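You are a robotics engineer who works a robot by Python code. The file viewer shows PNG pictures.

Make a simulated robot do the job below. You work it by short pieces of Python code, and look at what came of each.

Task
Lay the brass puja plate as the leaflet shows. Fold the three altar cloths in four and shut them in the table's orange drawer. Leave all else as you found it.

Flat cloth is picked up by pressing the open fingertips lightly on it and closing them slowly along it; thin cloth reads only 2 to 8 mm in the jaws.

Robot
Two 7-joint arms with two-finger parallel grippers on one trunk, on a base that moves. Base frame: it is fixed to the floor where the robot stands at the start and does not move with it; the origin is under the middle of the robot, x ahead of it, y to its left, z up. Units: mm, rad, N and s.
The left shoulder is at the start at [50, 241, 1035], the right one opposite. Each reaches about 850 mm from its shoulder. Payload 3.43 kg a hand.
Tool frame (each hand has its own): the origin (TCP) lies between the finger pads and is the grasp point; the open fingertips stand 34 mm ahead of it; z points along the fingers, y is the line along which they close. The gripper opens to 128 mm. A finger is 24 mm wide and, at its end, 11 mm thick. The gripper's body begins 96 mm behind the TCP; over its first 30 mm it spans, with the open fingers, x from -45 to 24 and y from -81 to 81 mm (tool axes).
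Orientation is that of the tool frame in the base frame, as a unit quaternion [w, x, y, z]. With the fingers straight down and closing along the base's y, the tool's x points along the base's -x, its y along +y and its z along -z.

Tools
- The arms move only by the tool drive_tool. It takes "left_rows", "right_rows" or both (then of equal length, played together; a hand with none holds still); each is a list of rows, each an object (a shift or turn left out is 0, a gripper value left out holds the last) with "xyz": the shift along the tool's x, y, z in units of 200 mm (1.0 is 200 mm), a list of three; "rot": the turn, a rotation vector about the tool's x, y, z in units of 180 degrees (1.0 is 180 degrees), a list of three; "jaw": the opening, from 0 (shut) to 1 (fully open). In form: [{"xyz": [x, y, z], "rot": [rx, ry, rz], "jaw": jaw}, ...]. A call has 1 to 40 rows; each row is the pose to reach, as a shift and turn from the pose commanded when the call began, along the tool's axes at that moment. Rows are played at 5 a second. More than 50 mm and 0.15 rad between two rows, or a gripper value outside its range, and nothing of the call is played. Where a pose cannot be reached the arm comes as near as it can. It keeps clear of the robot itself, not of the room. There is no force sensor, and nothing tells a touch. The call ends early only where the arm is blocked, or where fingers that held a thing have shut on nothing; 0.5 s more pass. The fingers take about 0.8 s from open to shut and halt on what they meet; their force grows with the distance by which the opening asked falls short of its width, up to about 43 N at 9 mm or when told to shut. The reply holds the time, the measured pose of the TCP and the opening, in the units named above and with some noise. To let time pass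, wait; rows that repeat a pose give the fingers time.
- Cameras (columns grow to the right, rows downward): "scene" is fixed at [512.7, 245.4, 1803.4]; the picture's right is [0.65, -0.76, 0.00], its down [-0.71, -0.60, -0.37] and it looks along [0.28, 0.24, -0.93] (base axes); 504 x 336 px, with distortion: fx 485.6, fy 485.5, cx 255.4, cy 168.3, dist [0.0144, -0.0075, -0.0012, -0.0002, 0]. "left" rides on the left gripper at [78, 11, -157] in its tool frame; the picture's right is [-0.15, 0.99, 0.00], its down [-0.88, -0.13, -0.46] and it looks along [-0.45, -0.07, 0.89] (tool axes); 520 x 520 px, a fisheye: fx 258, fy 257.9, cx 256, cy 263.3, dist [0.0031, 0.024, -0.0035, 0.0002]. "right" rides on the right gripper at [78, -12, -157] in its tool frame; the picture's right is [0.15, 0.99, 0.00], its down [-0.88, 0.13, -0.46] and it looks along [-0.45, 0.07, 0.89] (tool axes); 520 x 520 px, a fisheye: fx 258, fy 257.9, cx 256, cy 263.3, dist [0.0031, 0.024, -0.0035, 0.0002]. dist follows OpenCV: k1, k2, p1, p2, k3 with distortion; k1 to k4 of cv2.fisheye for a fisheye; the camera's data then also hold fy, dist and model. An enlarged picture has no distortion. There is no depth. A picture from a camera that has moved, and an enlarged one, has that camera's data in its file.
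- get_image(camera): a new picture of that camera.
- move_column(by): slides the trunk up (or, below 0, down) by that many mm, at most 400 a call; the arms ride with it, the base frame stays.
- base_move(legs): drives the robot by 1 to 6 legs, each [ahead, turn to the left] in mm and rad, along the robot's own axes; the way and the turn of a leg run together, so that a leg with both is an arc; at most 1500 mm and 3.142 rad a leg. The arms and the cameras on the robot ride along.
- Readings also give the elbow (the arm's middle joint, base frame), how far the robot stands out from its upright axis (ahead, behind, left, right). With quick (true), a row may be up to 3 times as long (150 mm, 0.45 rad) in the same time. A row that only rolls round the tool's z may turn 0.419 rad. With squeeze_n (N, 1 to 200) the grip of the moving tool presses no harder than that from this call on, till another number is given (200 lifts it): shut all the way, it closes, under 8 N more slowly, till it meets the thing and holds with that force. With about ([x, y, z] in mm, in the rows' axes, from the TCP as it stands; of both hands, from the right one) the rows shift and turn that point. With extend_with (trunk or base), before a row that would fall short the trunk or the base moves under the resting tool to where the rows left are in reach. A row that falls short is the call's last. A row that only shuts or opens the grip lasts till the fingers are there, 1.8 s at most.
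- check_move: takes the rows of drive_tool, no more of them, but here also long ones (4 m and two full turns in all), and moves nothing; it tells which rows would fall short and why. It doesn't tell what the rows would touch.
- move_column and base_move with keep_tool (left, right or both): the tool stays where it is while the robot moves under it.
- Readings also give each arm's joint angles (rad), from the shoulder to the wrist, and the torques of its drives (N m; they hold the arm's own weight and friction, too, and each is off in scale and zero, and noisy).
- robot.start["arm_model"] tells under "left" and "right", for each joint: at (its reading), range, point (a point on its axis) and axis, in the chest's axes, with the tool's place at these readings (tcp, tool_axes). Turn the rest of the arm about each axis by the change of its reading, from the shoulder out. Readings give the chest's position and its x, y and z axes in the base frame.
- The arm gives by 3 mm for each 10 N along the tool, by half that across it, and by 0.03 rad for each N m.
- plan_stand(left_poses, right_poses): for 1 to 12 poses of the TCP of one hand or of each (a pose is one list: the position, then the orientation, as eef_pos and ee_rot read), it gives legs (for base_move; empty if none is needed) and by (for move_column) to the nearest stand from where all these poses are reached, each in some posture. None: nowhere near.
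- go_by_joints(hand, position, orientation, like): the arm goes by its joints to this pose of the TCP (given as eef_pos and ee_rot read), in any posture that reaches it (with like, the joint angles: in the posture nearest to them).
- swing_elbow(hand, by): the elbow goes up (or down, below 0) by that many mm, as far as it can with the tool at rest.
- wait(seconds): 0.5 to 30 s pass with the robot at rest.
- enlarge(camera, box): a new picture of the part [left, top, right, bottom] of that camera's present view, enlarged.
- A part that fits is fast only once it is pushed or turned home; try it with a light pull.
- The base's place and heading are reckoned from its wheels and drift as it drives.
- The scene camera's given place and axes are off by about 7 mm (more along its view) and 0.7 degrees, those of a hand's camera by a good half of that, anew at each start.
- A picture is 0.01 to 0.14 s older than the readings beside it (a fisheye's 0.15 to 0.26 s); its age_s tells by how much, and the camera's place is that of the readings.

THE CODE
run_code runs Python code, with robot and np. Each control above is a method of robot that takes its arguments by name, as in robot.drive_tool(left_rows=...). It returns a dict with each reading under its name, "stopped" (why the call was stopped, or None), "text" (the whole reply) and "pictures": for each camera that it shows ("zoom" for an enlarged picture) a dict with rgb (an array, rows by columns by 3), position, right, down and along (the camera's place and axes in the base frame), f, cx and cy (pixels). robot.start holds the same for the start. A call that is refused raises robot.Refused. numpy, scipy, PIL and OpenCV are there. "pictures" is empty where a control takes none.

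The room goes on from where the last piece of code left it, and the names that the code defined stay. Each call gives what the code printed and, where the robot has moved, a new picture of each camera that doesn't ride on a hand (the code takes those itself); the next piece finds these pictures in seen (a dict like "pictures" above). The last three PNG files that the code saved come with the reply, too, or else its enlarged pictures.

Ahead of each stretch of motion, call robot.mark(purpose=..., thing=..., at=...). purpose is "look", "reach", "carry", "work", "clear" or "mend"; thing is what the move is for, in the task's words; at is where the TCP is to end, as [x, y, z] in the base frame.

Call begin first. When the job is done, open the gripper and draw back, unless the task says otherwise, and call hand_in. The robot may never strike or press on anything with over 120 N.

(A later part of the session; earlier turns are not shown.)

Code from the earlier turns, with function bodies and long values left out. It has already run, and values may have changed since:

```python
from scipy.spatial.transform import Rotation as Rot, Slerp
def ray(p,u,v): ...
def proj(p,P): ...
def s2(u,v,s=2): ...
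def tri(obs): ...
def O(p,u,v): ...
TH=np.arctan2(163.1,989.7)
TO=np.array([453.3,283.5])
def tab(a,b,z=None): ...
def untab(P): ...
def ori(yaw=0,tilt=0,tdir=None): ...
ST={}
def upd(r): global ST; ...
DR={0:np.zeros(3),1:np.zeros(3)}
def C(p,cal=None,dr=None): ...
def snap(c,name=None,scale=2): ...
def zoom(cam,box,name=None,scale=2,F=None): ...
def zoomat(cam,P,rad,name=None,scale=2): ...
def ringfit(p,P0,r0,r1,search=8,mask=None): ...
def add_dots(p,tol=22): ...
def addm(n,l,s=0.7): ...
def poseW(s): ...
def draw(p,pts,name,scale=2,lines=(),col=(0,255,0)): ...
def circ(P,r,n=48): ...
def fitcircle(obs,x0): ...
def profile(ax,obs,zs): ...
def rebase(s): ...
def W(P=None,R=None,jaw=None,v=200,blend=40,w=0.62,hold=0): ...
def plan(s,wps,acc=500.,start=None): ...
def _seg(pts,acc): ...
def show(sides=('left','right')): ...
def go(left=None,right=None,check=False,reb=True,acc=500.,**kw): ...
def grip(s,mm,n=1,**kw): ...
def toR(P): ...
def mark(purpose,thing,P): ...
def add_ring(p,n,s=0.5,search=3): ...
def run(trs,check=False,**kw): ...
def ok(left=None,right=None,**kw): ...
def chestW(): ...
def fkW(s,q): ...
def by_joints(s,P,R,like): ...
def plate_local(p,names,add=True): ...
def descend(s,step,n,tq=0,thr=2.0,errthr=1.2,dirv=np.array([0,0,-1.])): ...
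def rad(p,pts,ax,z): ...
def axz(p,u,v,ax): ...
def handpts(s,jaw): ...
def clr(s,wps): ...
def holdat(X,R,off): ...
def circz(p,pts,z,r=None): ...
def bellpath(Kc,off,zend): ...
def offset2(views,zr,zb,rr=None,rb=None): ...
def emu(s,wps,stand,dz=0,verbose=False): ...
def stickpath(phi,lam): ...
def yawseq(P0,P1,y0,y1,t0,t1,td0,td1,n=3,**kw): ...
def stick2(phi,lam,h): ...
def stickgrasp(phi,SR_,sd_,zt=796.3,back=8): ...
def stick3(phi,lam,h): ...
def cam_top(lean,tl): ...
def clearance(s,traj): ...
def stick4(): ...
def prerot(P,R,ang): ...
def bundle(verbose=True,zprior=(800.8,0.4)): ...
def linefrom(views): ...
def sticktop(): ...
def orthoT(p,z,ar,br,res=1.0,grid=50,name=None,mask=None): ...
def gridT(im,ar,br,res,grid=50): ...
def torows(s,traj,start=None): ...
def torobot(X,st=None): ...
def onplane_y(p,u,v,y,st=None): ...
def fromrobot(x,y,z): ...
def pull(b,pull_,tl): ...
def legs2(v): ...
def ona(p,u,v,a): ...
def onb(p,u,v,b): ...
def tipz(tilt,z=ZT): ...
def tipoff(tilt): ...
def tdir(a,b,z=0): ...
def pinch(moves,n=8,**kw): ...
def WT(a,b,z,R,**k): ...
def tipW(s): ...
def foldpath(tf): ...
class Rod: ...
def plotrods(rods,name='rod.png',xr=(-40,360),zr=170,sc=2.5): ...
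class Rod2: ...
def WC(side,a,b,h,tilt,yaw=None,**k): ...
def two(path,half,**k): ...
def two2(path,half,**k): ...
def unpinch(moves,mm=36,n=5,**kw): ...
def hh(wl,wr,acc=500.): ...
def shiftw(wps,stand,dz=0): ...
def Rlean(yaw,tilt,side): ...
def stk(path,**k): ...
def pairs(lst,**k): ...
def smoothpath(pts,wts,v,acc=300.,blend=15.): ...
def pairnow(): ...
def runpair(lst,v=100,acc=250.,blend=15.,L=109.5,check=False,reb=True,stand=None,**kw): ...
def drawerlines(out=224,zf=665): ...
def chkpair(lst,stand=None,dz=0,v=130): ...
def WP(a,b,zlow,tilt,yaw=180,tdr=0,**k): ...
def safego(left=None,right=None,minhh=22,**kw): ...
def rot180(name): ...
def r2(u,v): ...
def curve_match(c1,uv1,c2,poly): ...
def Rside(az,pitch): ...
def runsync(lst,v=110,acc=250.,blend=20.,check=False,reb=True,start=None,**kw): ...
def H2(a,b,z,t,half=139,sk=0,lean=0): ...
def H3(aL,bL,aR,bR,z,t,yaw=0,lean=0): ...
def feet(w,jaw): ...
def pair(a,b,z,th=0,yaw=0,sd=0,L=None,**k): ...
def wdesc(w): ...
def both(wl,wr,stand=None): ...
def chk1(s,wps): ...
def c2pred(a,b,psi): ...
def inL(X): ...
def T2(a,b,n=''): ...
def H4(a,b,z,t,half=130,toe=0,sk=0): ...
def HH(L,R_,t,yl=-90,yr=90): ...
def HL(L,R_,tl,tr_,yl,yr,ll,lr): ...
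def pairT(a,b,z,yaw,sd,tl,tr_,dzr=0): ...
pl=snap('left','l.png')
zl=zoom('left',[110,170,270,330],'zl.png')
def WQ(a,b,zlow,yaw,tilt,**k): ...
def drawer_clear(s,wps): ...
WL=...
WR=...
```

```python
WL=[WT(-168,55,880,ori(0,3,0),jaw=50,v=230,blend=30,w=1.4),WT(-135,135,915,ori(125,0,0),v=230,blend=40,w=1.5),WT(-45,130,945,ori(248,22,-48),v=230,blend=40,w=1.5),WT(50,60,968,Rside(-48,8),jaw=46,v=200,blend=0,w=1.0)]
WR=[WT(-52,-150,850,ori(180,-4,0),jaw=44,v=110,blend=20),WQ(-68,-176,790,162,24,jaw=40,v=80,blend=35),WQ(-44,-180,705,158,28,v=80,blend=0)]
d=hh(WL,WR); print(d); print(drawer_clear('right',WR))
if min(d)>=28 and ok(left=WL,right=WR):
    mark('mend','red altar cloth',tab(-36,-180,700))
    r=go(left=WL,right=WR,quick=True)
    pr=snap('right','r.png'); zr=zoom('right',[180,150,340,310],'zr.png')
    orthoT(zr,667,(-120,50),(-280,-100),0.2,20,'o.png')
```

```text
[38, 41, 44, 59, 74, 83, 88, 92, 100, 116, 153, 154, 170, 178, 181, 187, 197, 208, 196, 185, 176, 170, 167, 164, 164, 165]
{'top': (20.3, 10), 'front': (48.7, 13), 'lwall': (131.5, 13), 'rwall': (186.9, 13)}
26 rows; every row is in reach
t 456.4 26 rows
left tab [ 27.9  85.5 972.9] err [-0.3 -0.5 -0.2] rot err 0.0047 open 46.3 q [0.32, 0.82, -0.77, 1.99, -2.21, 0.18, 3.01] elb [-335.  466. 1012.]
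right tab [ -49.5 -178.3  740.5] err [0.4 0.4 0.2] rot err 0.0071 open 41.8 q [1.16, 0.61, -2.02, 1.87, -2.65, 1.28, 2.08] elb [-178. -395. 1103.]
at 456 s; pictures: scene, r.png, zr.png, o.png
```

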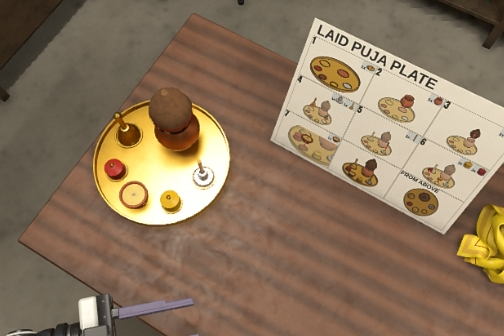

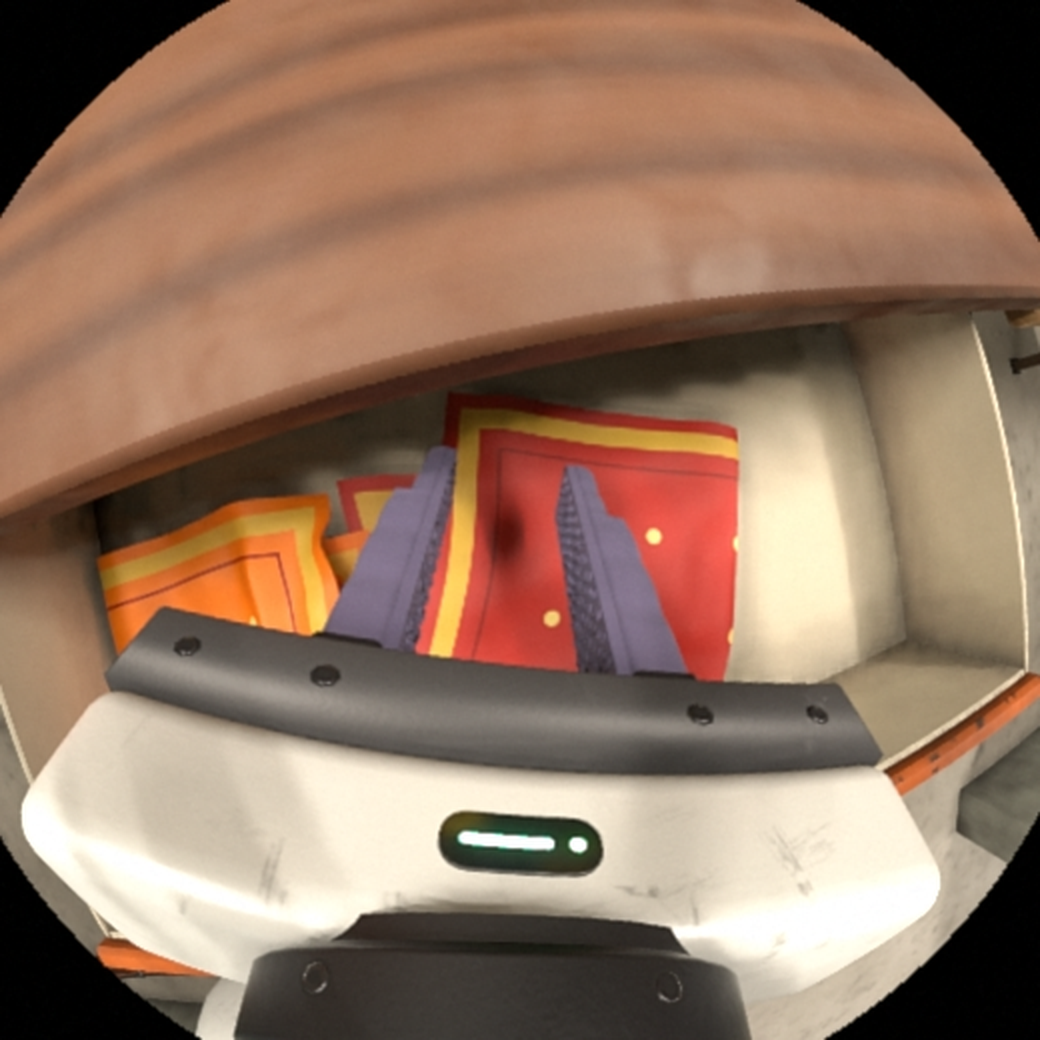

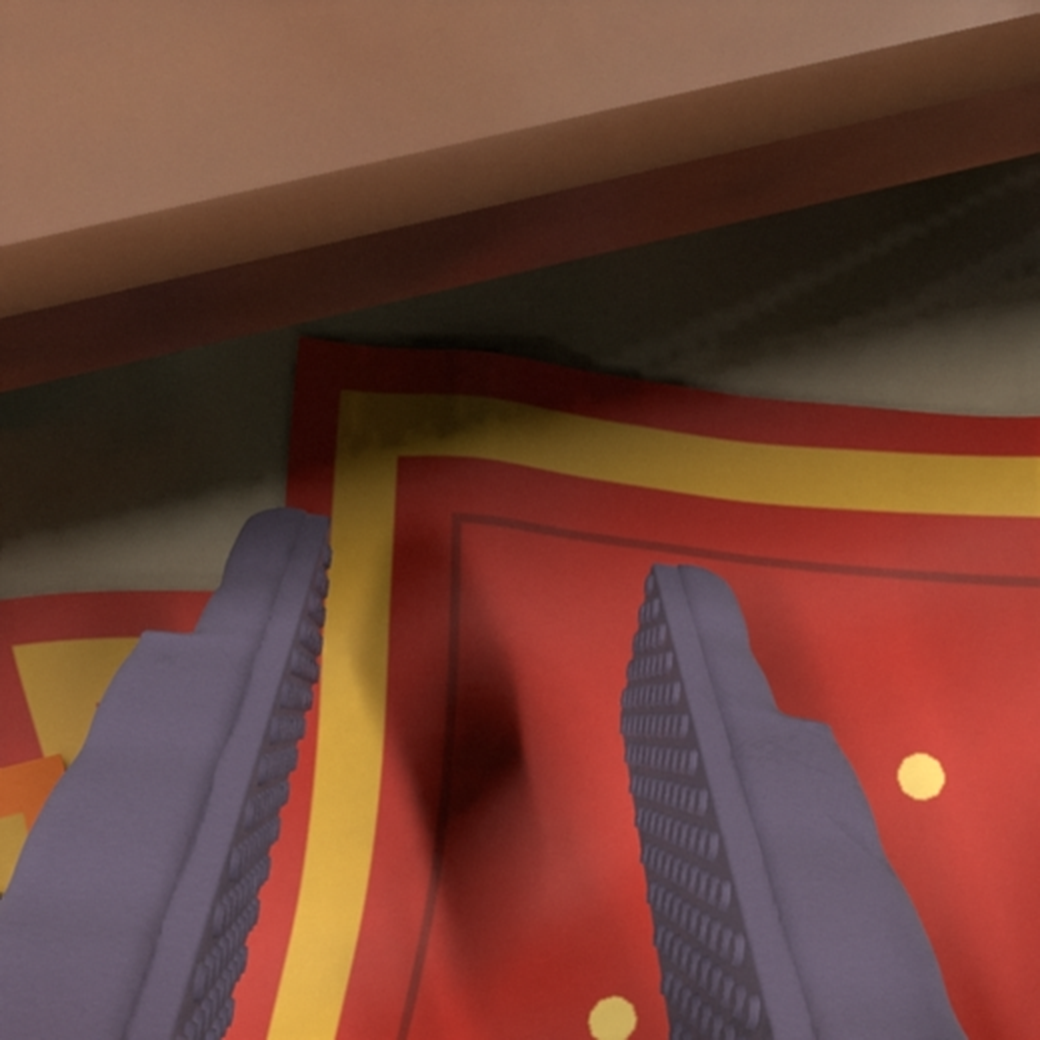

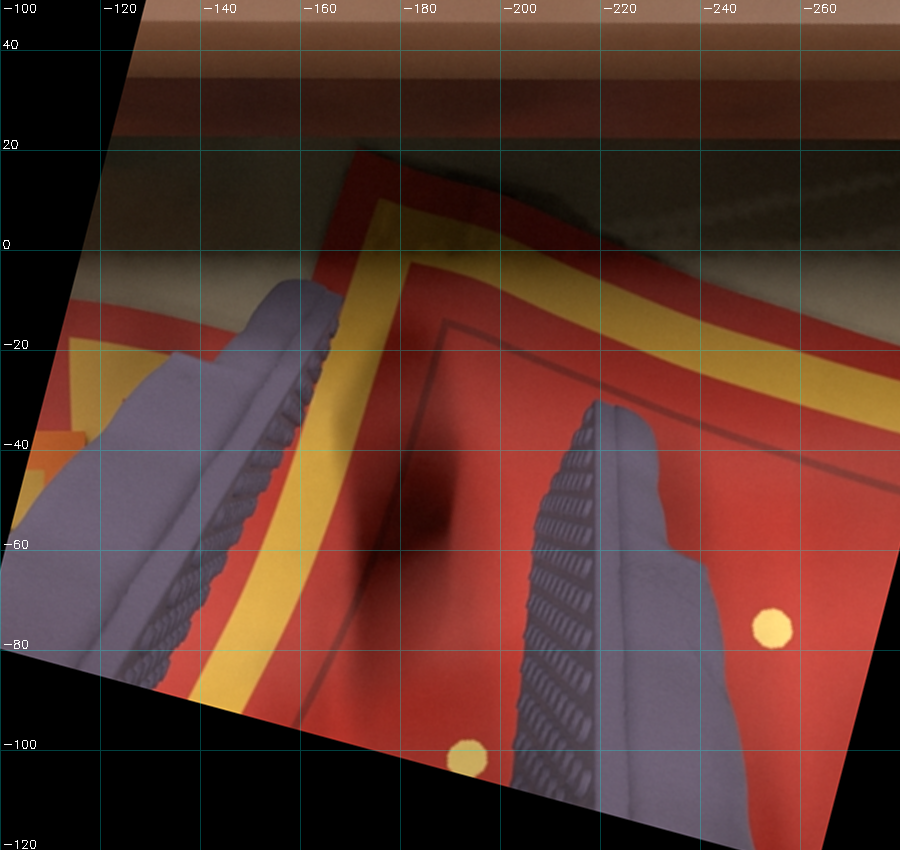

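```python
ed=np.array([np.cos(np.radians(161)),np.sin(np.radians(161))]); inw=np.array([np.cos(np.radians(251)),np.sin(np.radians(251))])
OLc=np.array([20.,-171.5])
for dist,tilt,yaw in [(22,30,161),(22,33,161),(22,36,161),(25,32,165),(25,30,168)]:
    c=OLc+ed*dist+inw*(21-4.5)
    w=[WQ(c[0]-14,c[1]+4,684,yaw,tilt,v=50,blend=5),WQ(c[0],c[1],662,yaw,tilt,v=30,blend=0)]
    w2=w+[WQ(*(c+inw*20),662,yaw,tilt,jaw=0,v=30,blend=0)]
    print(dist,tilt,yaw,c.round(1),drawer_clear('right',w2),chk1('right',w2))
```

```text
22 30 161 [  -6.2 -179.9] {'top': (5.8, 7), 'front': (48.4, 0), 'lwall': (123.2, 7), 'rwall': (153.9, 11)} ok
22 33 161 [  -6.2 -179.9] {'top': (12.2, 7), 'front': (40.0, 11), 'lwall': (119.4, 7), 'rwall': (155.6, 11)} ok
22 36 161 [  -6.2 -179.9] {'top': (18.5, 7), 'front': (30.5, 11), 'lwall': (115.3, 7), 'rwall': (157.4, 11)} ok
25 32 165 [  -9. -179.] {'top': (19.1, 7), 'front': (43.1, 11), 'lwall': (125.7, 3), 'rwall': (151.9, 11)} ok
25 30 168 [  -9. -179.] {'top': (19.3, 7), 'front': (48.9, 0), 'lwall': (130.0, 1), 'rwall': (148.3, 11)} ok
at 456 s; pictures: scene
```

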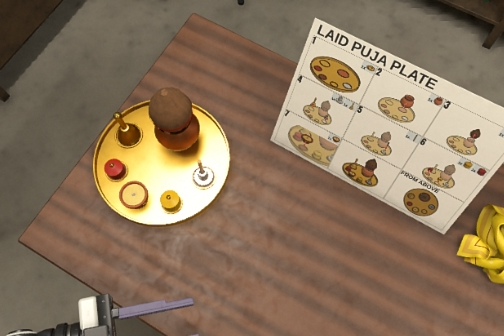

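```python
def WQ2(a,b,zlow,yaw,tilt,side,**k):
    ax=tdir(np.cos(np.radians(yaw+180)),np.sin(np.radians(yaw+180)))
    R=Rot.from_rotvec(-ax*np.radians(side)).as_matrix()@ori(yaw,tilt,yaw+180); return W(holdat(tab(a,b,zlow),R,np.array([-12,0,34.])),R,**k)
c=OLc+ed*21+inw*(21-4)
w=[WQ2(c[0]-9,c[1]+2,677,167,31,2,jaw=42,v=60,blend=5),WQ2(c[0],c[1],661.3,167,31,2,v=25,blend=0)]
print(drawer_clear('right',w), [untab(w[1]['P']+w[1]['R']@np.array([-12,y,34])).round(1) for y in(-21,21)])
mark('mend','red altar cloth',w[1]['P'])
r=safego(right=w,acc=200.)
P,R=poseW('right'); print([untab(P+R@np.array([-12,y,34])).round(1) for y in(-21,21)])
zr=zoom('right',[190,160,330,300],'zr.png')
```

```text
{'top': (15.3, 6), 'front': (49.3, 0), 'lwall': (127.1, 6), 'rwall': (171.1, 6)} [array([  -0.7, -160.3,  660.6]), array([ -10.1, -201.2,  662. ])]
7 rows; every row is in reach
t 458.0 7 rows
right tab [ -11.4 -178.2  697.4] err [-0.8  0.2 -0.8] rot err 0.004 open 41.8 q [1.1, 0.54, -2.06, 1.66, -2.76, 1.1, 1.97] elb [-176. -377. 1085.]
[array([ 2.000e-01, -1.605e+02,  6.614e+02]), array([  -9.2, -201.4,  662.8])]
at 458 s; pictures: scene, zr.png
```

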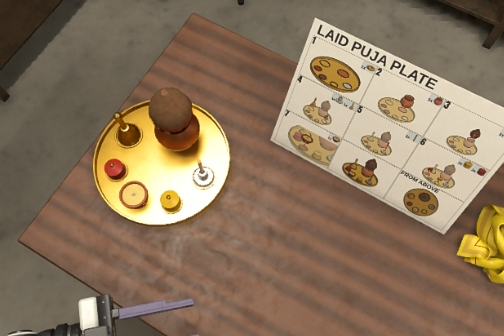

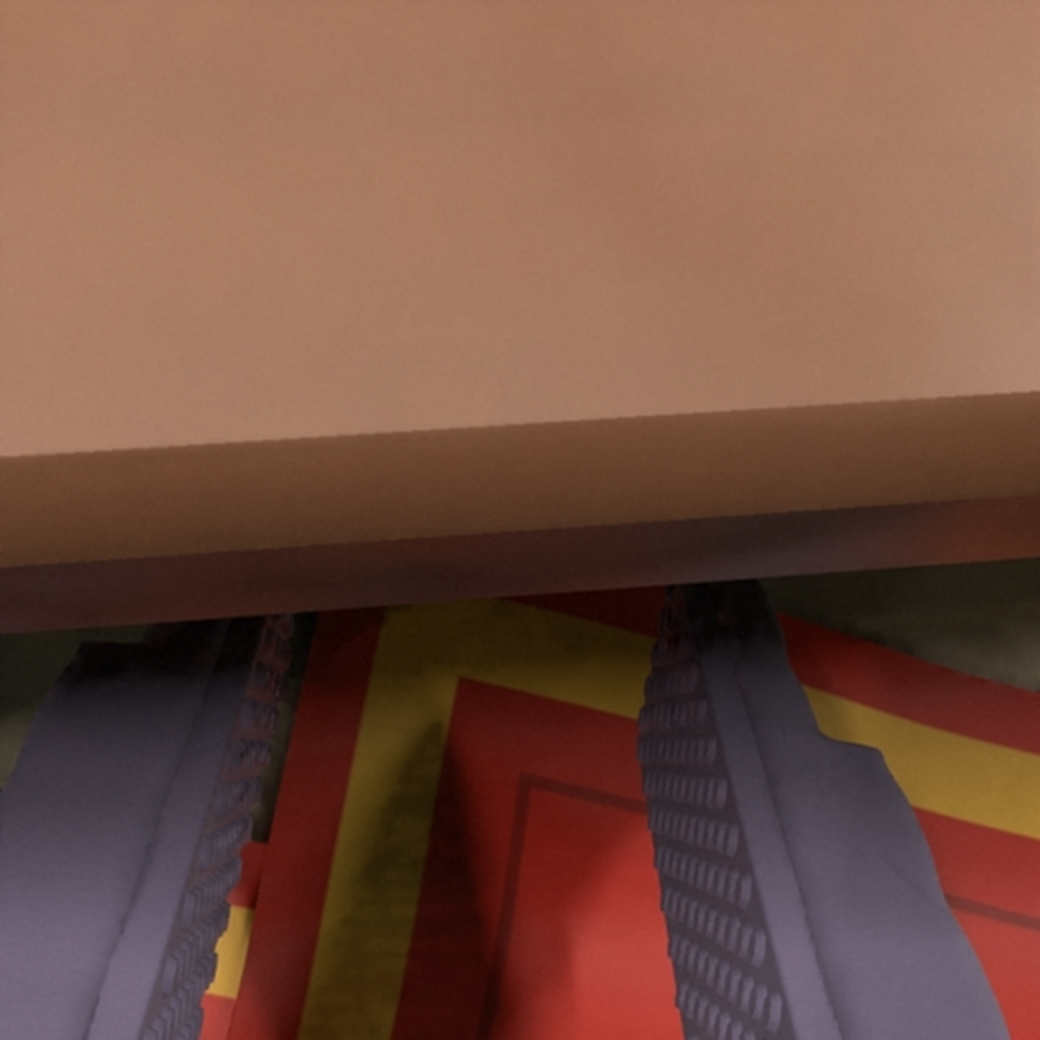

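```python
r=pinch({'right':tdir(19*np.cos(np.radians(257)),19*np.sin(np.radians(257)),-0.6)},n=7)
zr=zoom('right',[190,180,330,320],'zr.png')
```

```text
t 460.4 8 rows
right tab [ -15.7 -195.2  697.9] err [-0.5 -1.3 -1.9] rot err 0.0151 open 2.4 q [1.12, 0.59, -2.09, 1.69, -2.79, 1.08, 1.99] elb [-180. -390. 1091.]
at 460 s; pictures: scene, zr.png
```

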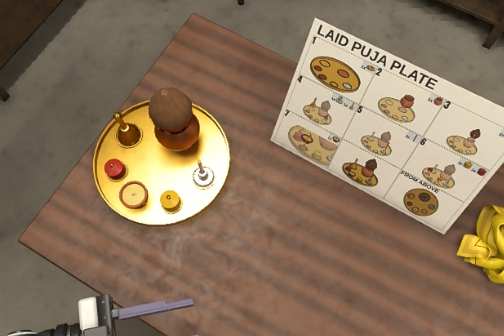

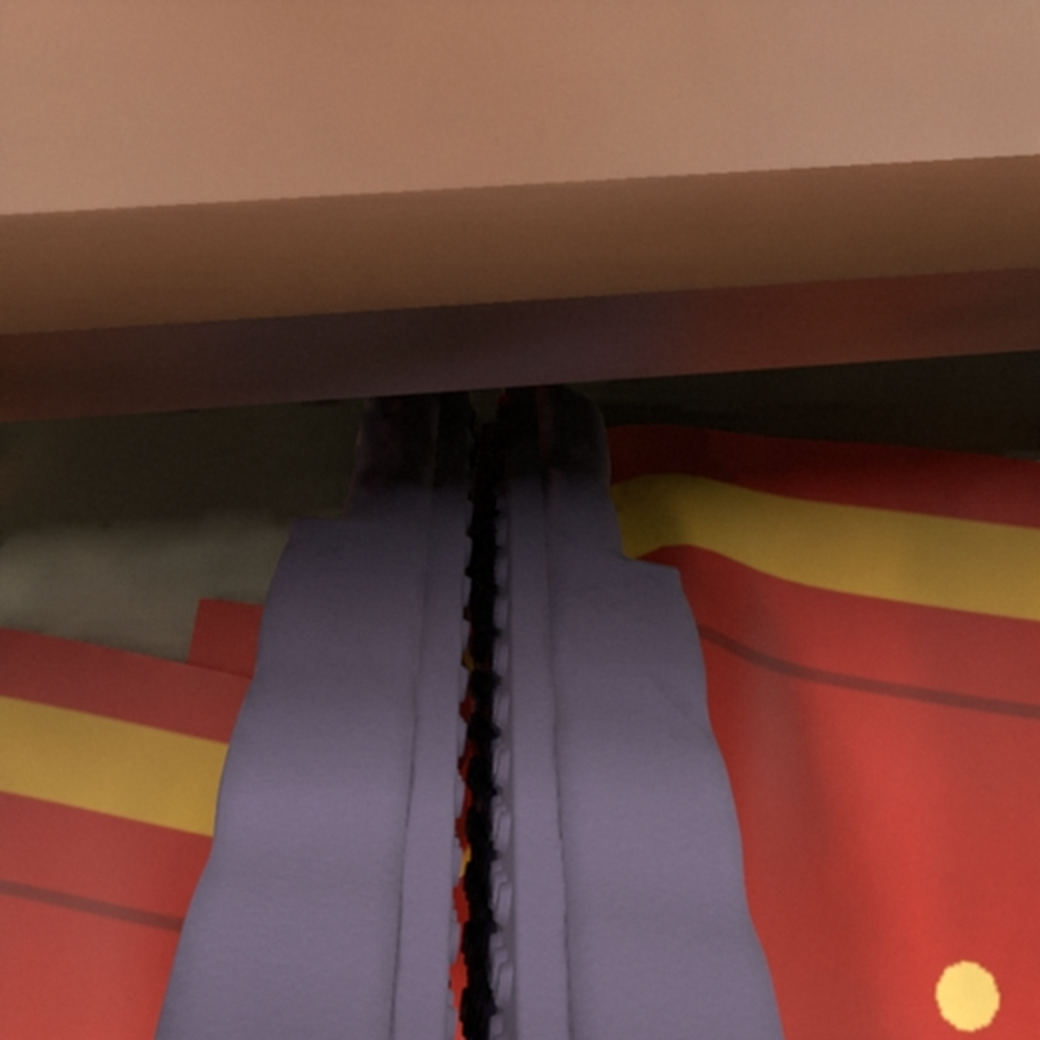

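```python
Rtop=ori(165,28,10)
w=[WQ2(-42,-199,715,167,31,1,v=90,blend=25),WQ2(-70,-225,840,167,26,0,v=170,blend=50),WT(-70,-235,1090,ori(167,24,0),v=200,blend=70),WT(-30,-200,1232,Rtop,v=180,blend=50),WT(135,-115,1242,Rtop,v=150,blend=0)]
print(drawer_clear('right',w))
mark('mend','red altar cloth',w[-1]['P'])
r=safego(right=w)
pl=snap('left','l.png'); pr=snap('right','r.png')
```

```text
{'top': (24.3, 4), 'front': (54.3, 0), 'lwall': (147.6, 0), 'rwall': (156.5, 0)}
24 rows; every row is in reach
t 465.6 24 rows
right tab [ 124.8 -118.8 1268.7] err [-5.6  0.1  3.3] rot err 0.0129 open 2.4 q [2.09, 0.43, -1.54, 1.23, -1.49, 1.58, 1.09] elb [-165. -343. 1362.]
at 467 s; pictures: scene, l.png, r.png
```

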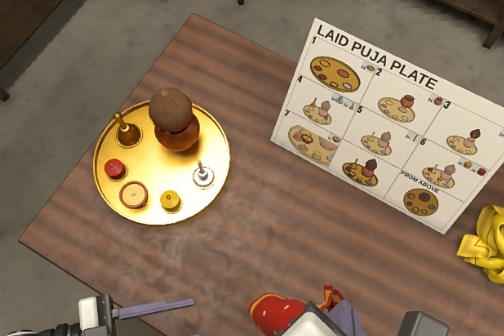

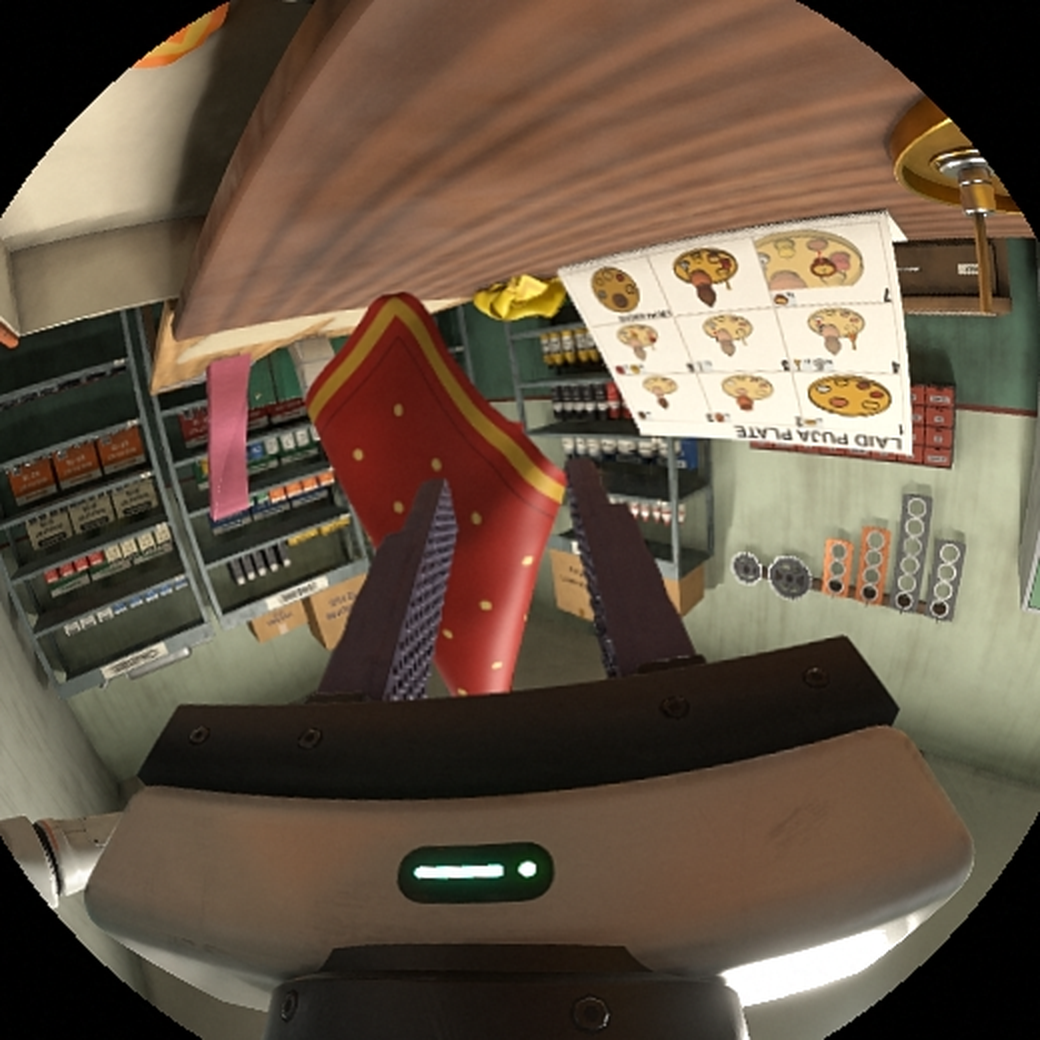

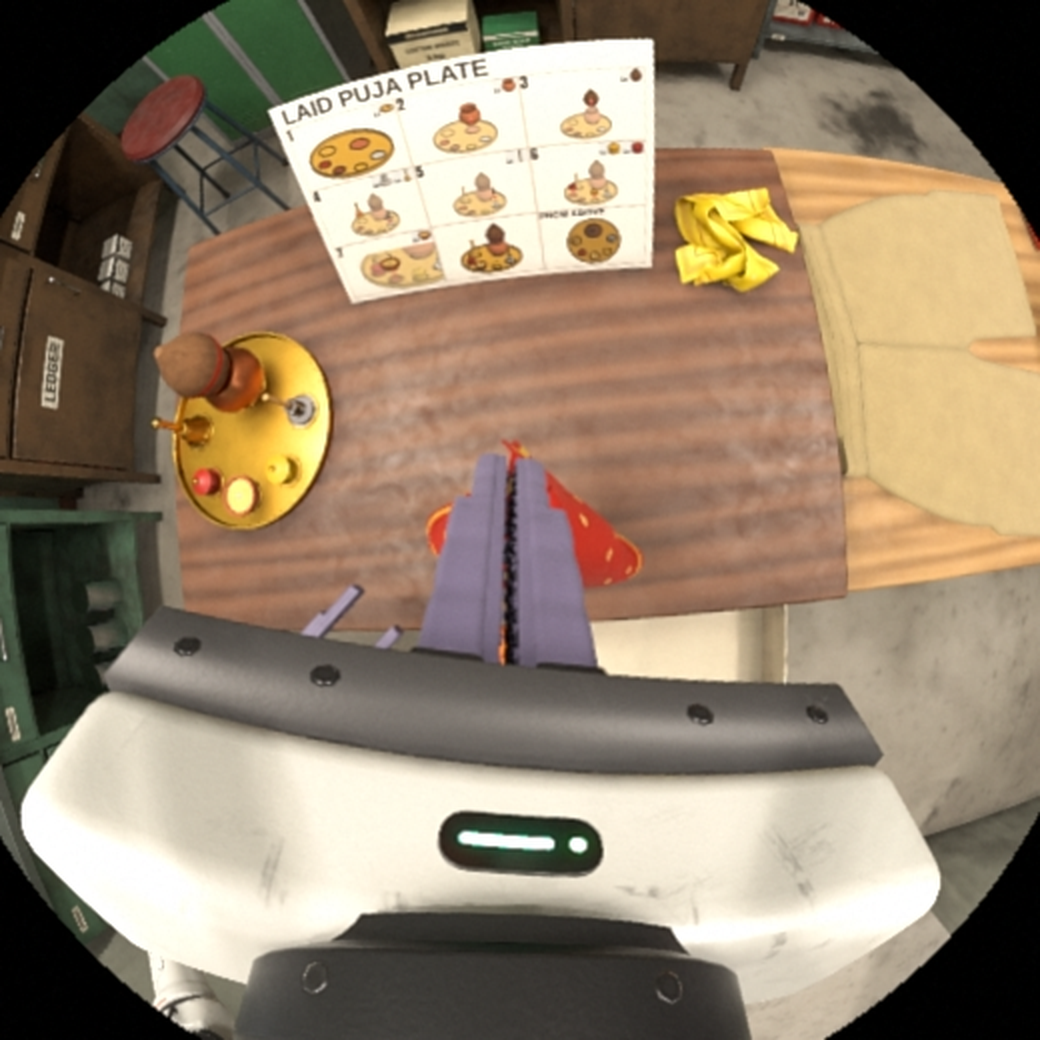

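```python
mark('mend','red altar cloth',tab(244,-118,1269))
r=upd(robot.base_move(legs=[[118,0]])); print(r['stopped'])
STAND=11; DR[11]=DR[10].copy(); rebase('left'); rebase('right')
c,h=chestW(); print(untab(c),np.degrees(h-TH)); print(tipW('left'),tipW('right'))
zs=zoom('scene',[290,190,440,290],'zs.png'); zr=zoom('right',[190,195,340,345],'zr.png'); zl=zoom('left',[120,130,350,360],'zl.png')
```

```text
None
[-359.97166755    8.70392234 1217.1       ] 0.4367494421222217
[165.5111959   60.08639495 968.32800886] [ 254.61488953 -116.23828896 1238.45919081]
at 471 s; pictures: scene, zs.png, zr.png, zl.png
```

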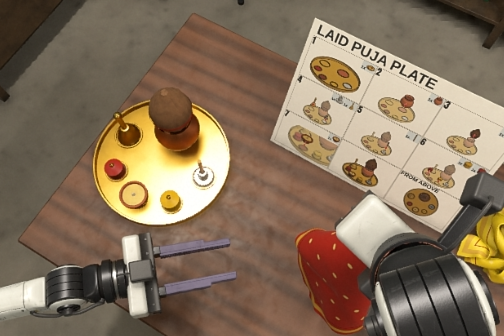

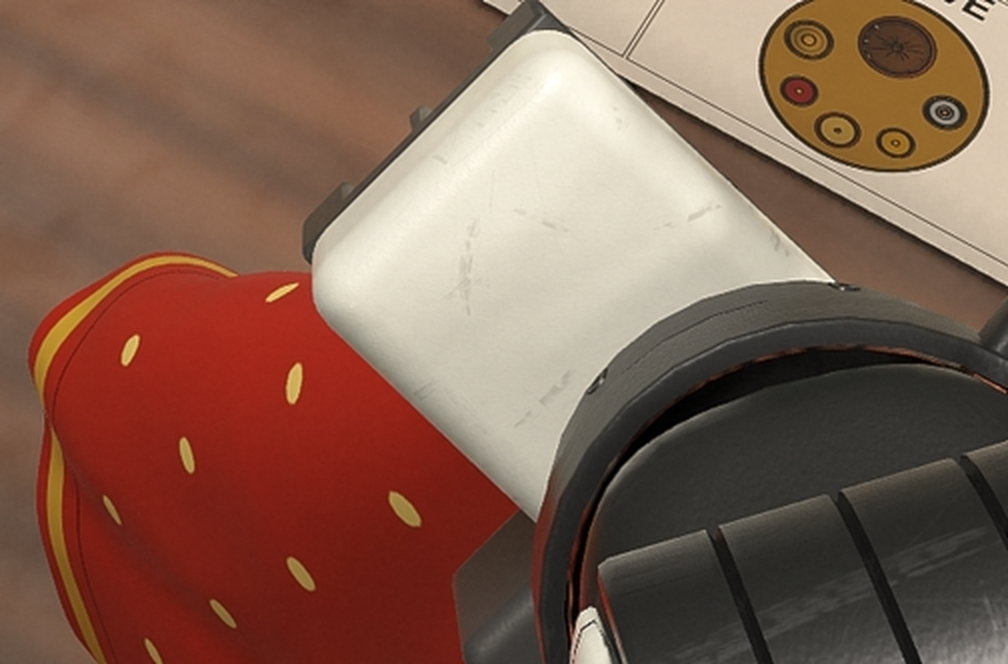

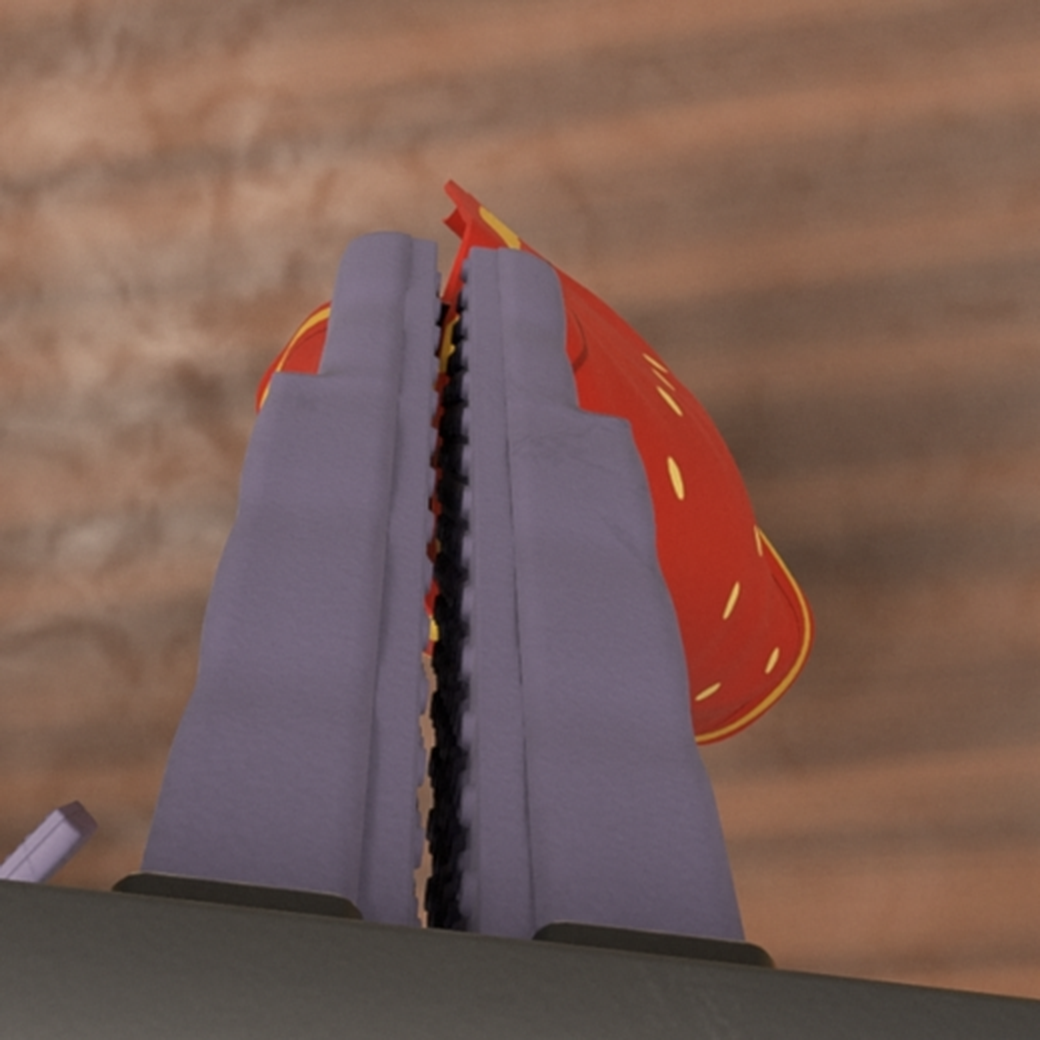

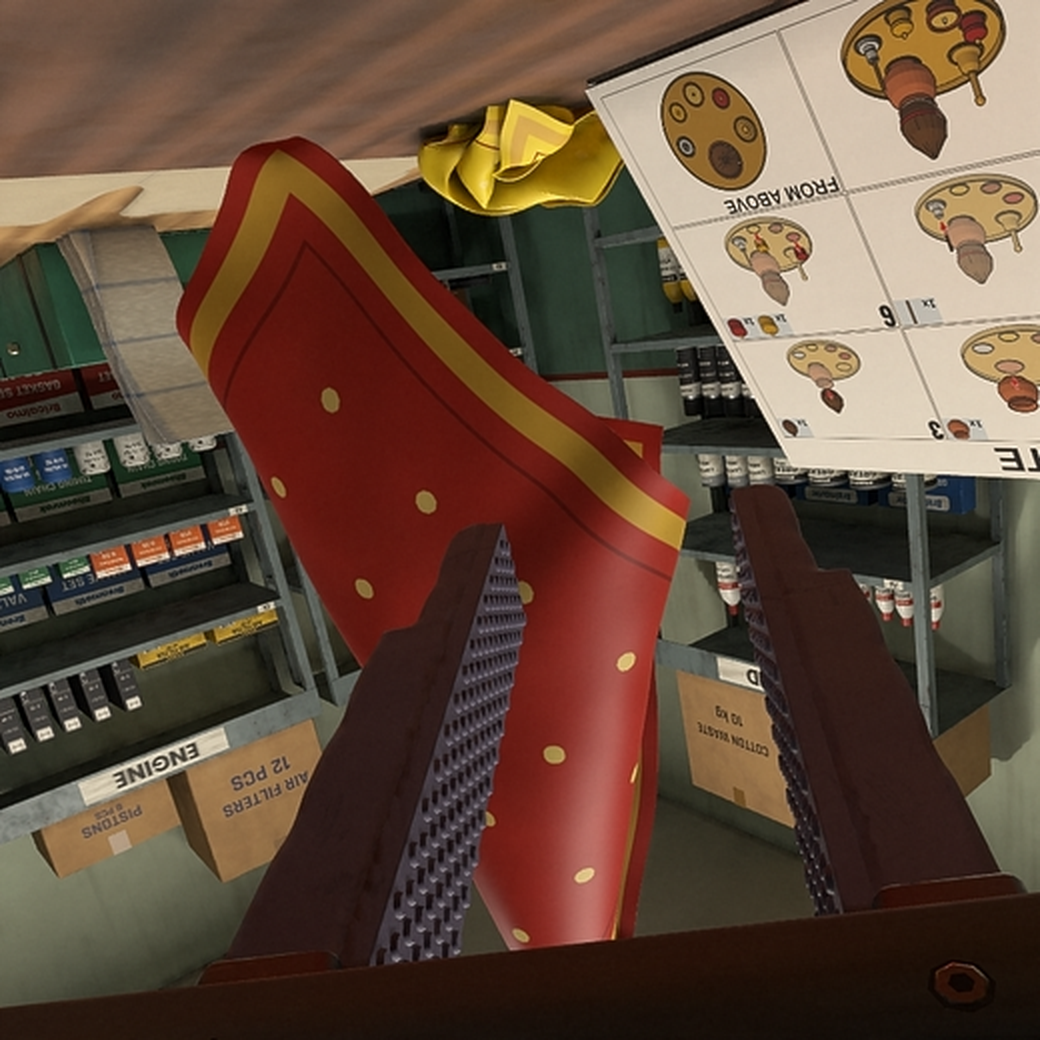

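```python
o,d=ray(C(zl),*s2(662,427)); g=tipW('right')
for t in range(380,520,20):
    X=o+d*t; print(t,untab(X).round(0),round(np.linalg.norm(untab(X)-g)),(proj(C(zr),X)[0]*2).round(),(proj(C(zs),X)[0]*2).round())
print('C3',tri([O(zl,297,138),O(zs,95,660)])[1])
for psi in (80,95,110):
  for (a,b,td,t) in [(210,-110,70,30),(210,-110,95,30),(230,-90,60,35)]:
    print(psi,a,b,td,t,chk1('right',[WT(a,b,1240,ori(165+psi,t,td),v=100,blend=0)]))
```

```text
380 [290. -63. 968.] 278 [379. 294.] [285. 292.]
400 [303. -78. 971.] 275 [425. 243.] [360. 275.]
420 [316. -93. 974.] 273 [471. 190.] [434. 259.]
440 [ 329. -108.  977.] 273 [519. 137.] [509. 242.]
460 [ 342. -122.  979.] 274 [567.  82.] [584. 226.]
480 [ 355. -137.  982.] 276 [617.  26.] [660. 209.]
500 [ 369. -152.  985.] 280 [668. -31.] [735. 192.]
C3 [14.1, 14.1]
80 210 -110 70 30 ok
80 210 -110 95 30 ok
80 230 -90 60 35 ok
95 210 -110 70 30 ok
95 210 -110 95 30 ok
95 230 -90 60 35 ok
110 210 -110 70 30 ok
110 210 -110 95 30 ok
110 230 -90 60 35 ok
at 474 s; pictures: scene
```

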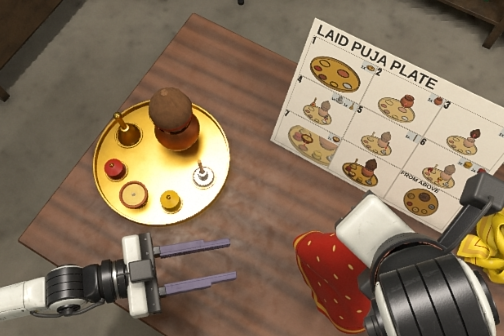

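```python
Rtop2=ori(265,29,100)
wr=[WT(235,-110,1240,ori(215,28,55),v=60,blend=30,w=0.6),WT(222,-105,1240,Rtop2,v=60,blend=0,w=0.6)]
wl=[WT(150,45,975,Rside(-44,8),v=30,blend=20),WT(135,-14,988,Rside(-35,8),jaw=46,v=45,blend=0)]
mark('mend','red altar cloth',tab(170,-40,990))
r=safego(left=wl,right=wr)
robot.wait(seconds=1.0) if False else None
zs=zoom('scene',[260,200,410,300],'zs.png'); zr=zoom('right',[190,170,360,340],'zr.png'); zl=zoom('left',[150,140,350,340],'zl.png')
```

```text
15 rows; left hand would fall short: row 12, 13, 14, 15 (row 12: the arm would meet the robot's body; short by 6.0 mm and 0.017 rad; another posture of the arm reaches the last pose; with extend_with the robot looks for a place from which the rows are in reach)
at 474 s; pictures: scene, zs.png, zr.png, zl.png
```

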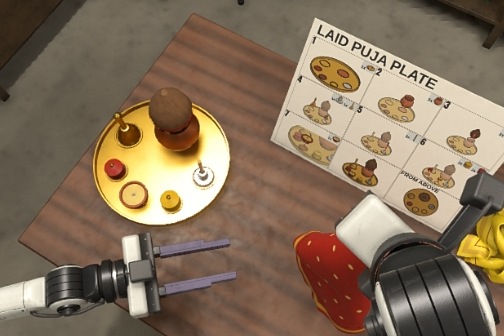

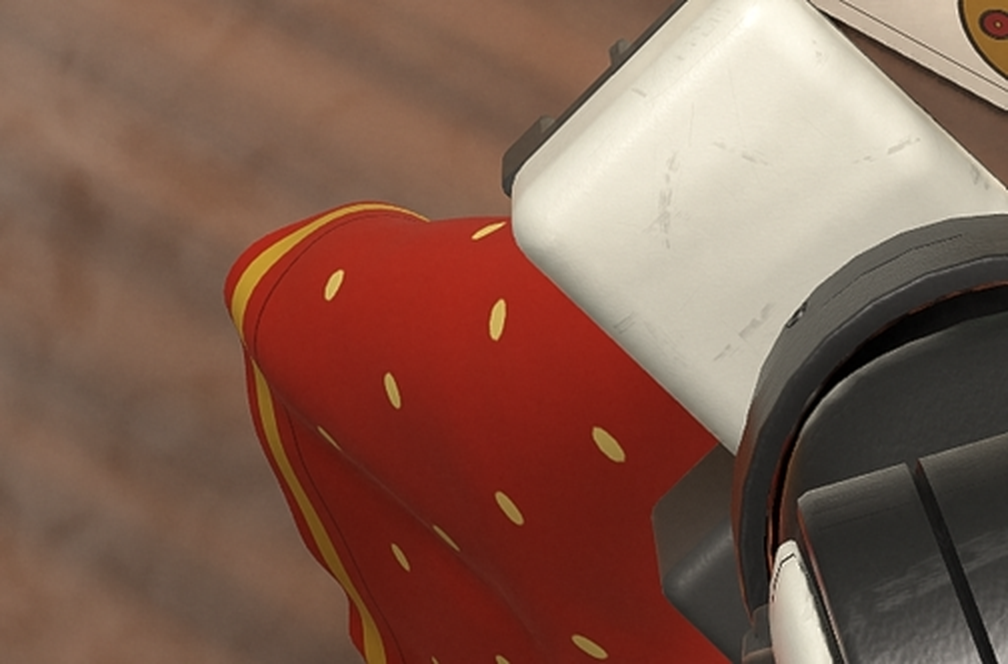

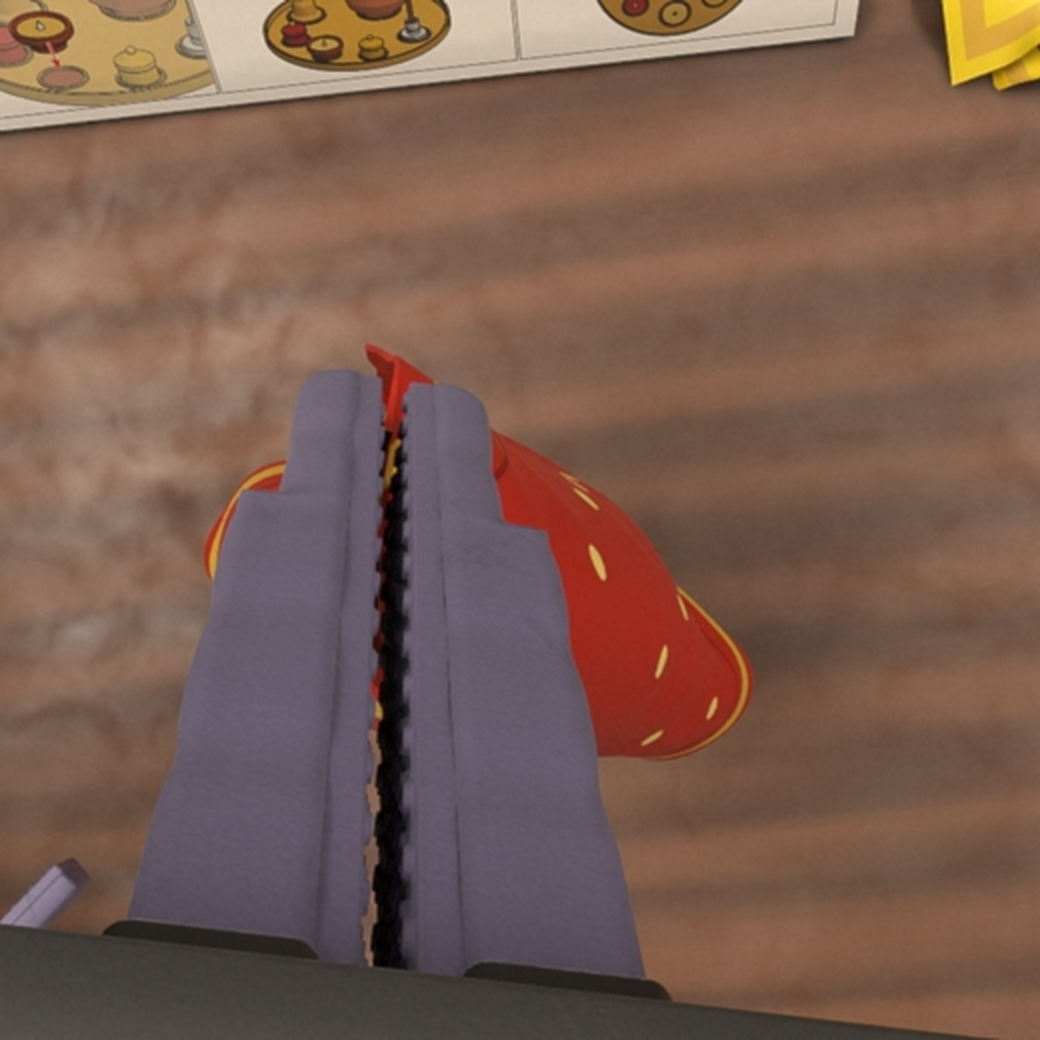

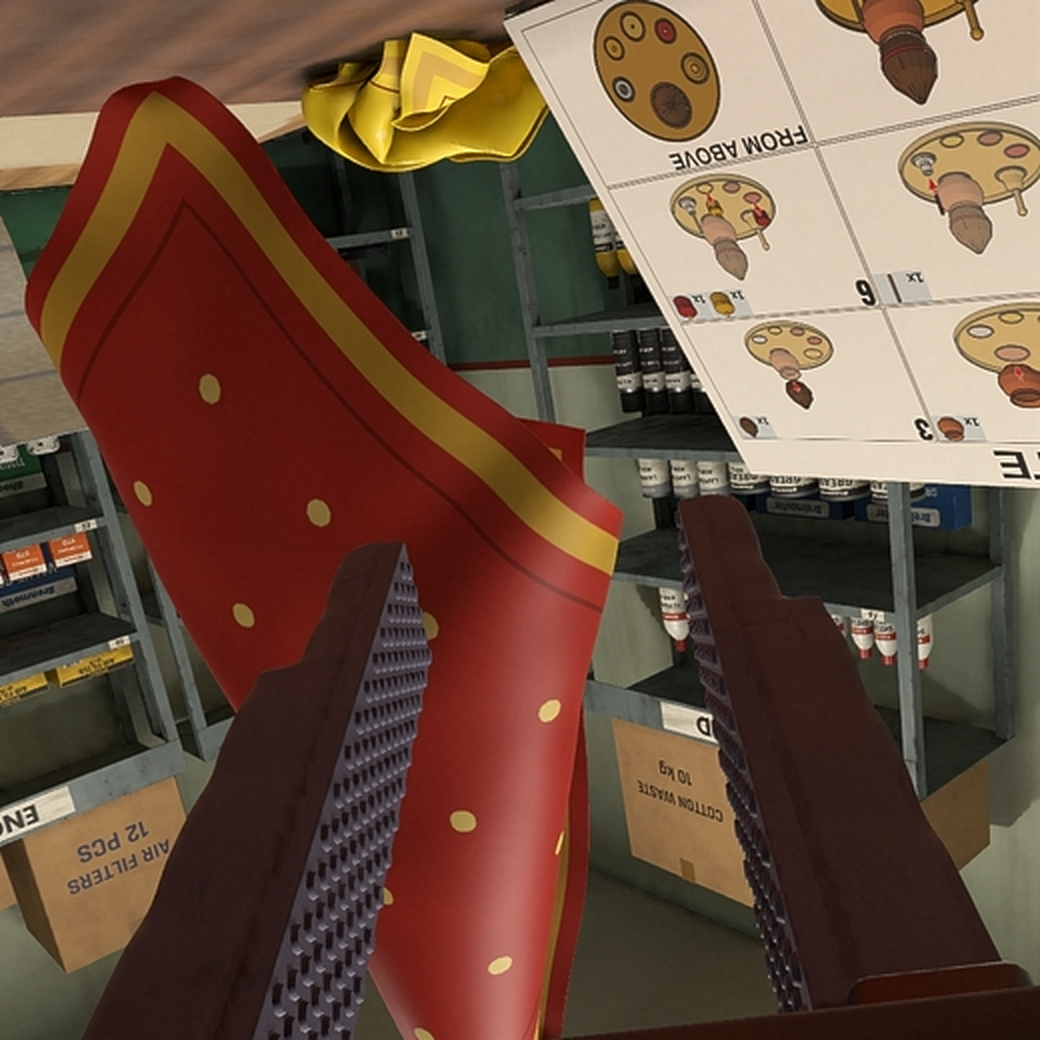

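```python
for (a,b,td,t) in [(262,-105,90,30),(255,-105,80,32),(250,-100,70,33)]:
    Rtop2=ori(265,t,td)
    wr=[WT(256,-112,1240,ori(215,30,45),v=60,blend=30,w=0.6),WT(a,b,1240,Rtop2,v=60,blend=0,w=0.6)]
    c=chk1('right',wr); print(a,b,td,t,c)
    if c=='ok': break
mark('mend','red altar cloth',wr[-1]['P'])
r=safego(right=wr)
zs=zoom('scene',[260,180,410,280],'zs.png'); zr=zoom('right',[190,170,360,340],'zr.png'); zl=zoom('left',[150,140,350,340],'zl.png')
```

```text
262 -105 90 30 l short: row 15 (row 15: joint 4 at its end ; short by 5.0 mm and 0.105 rad; no clear posture reaches the last pose from /15
255 -105 80 32 ok
15 rows; every row is in reach
t 477.3 15 rows
right tab [ 252.2 -122.8 1268.7] err [-0.3 -0.   0.1] rot err 0.0052 open 2.4 q [1.92, 0.32, -1.27, 0.62, -1.22, 1.76, -0.99] elb [ -22. -313. 1325.]
at 480 s; pictures: scene, zs.png, zr.png, zl.png
```

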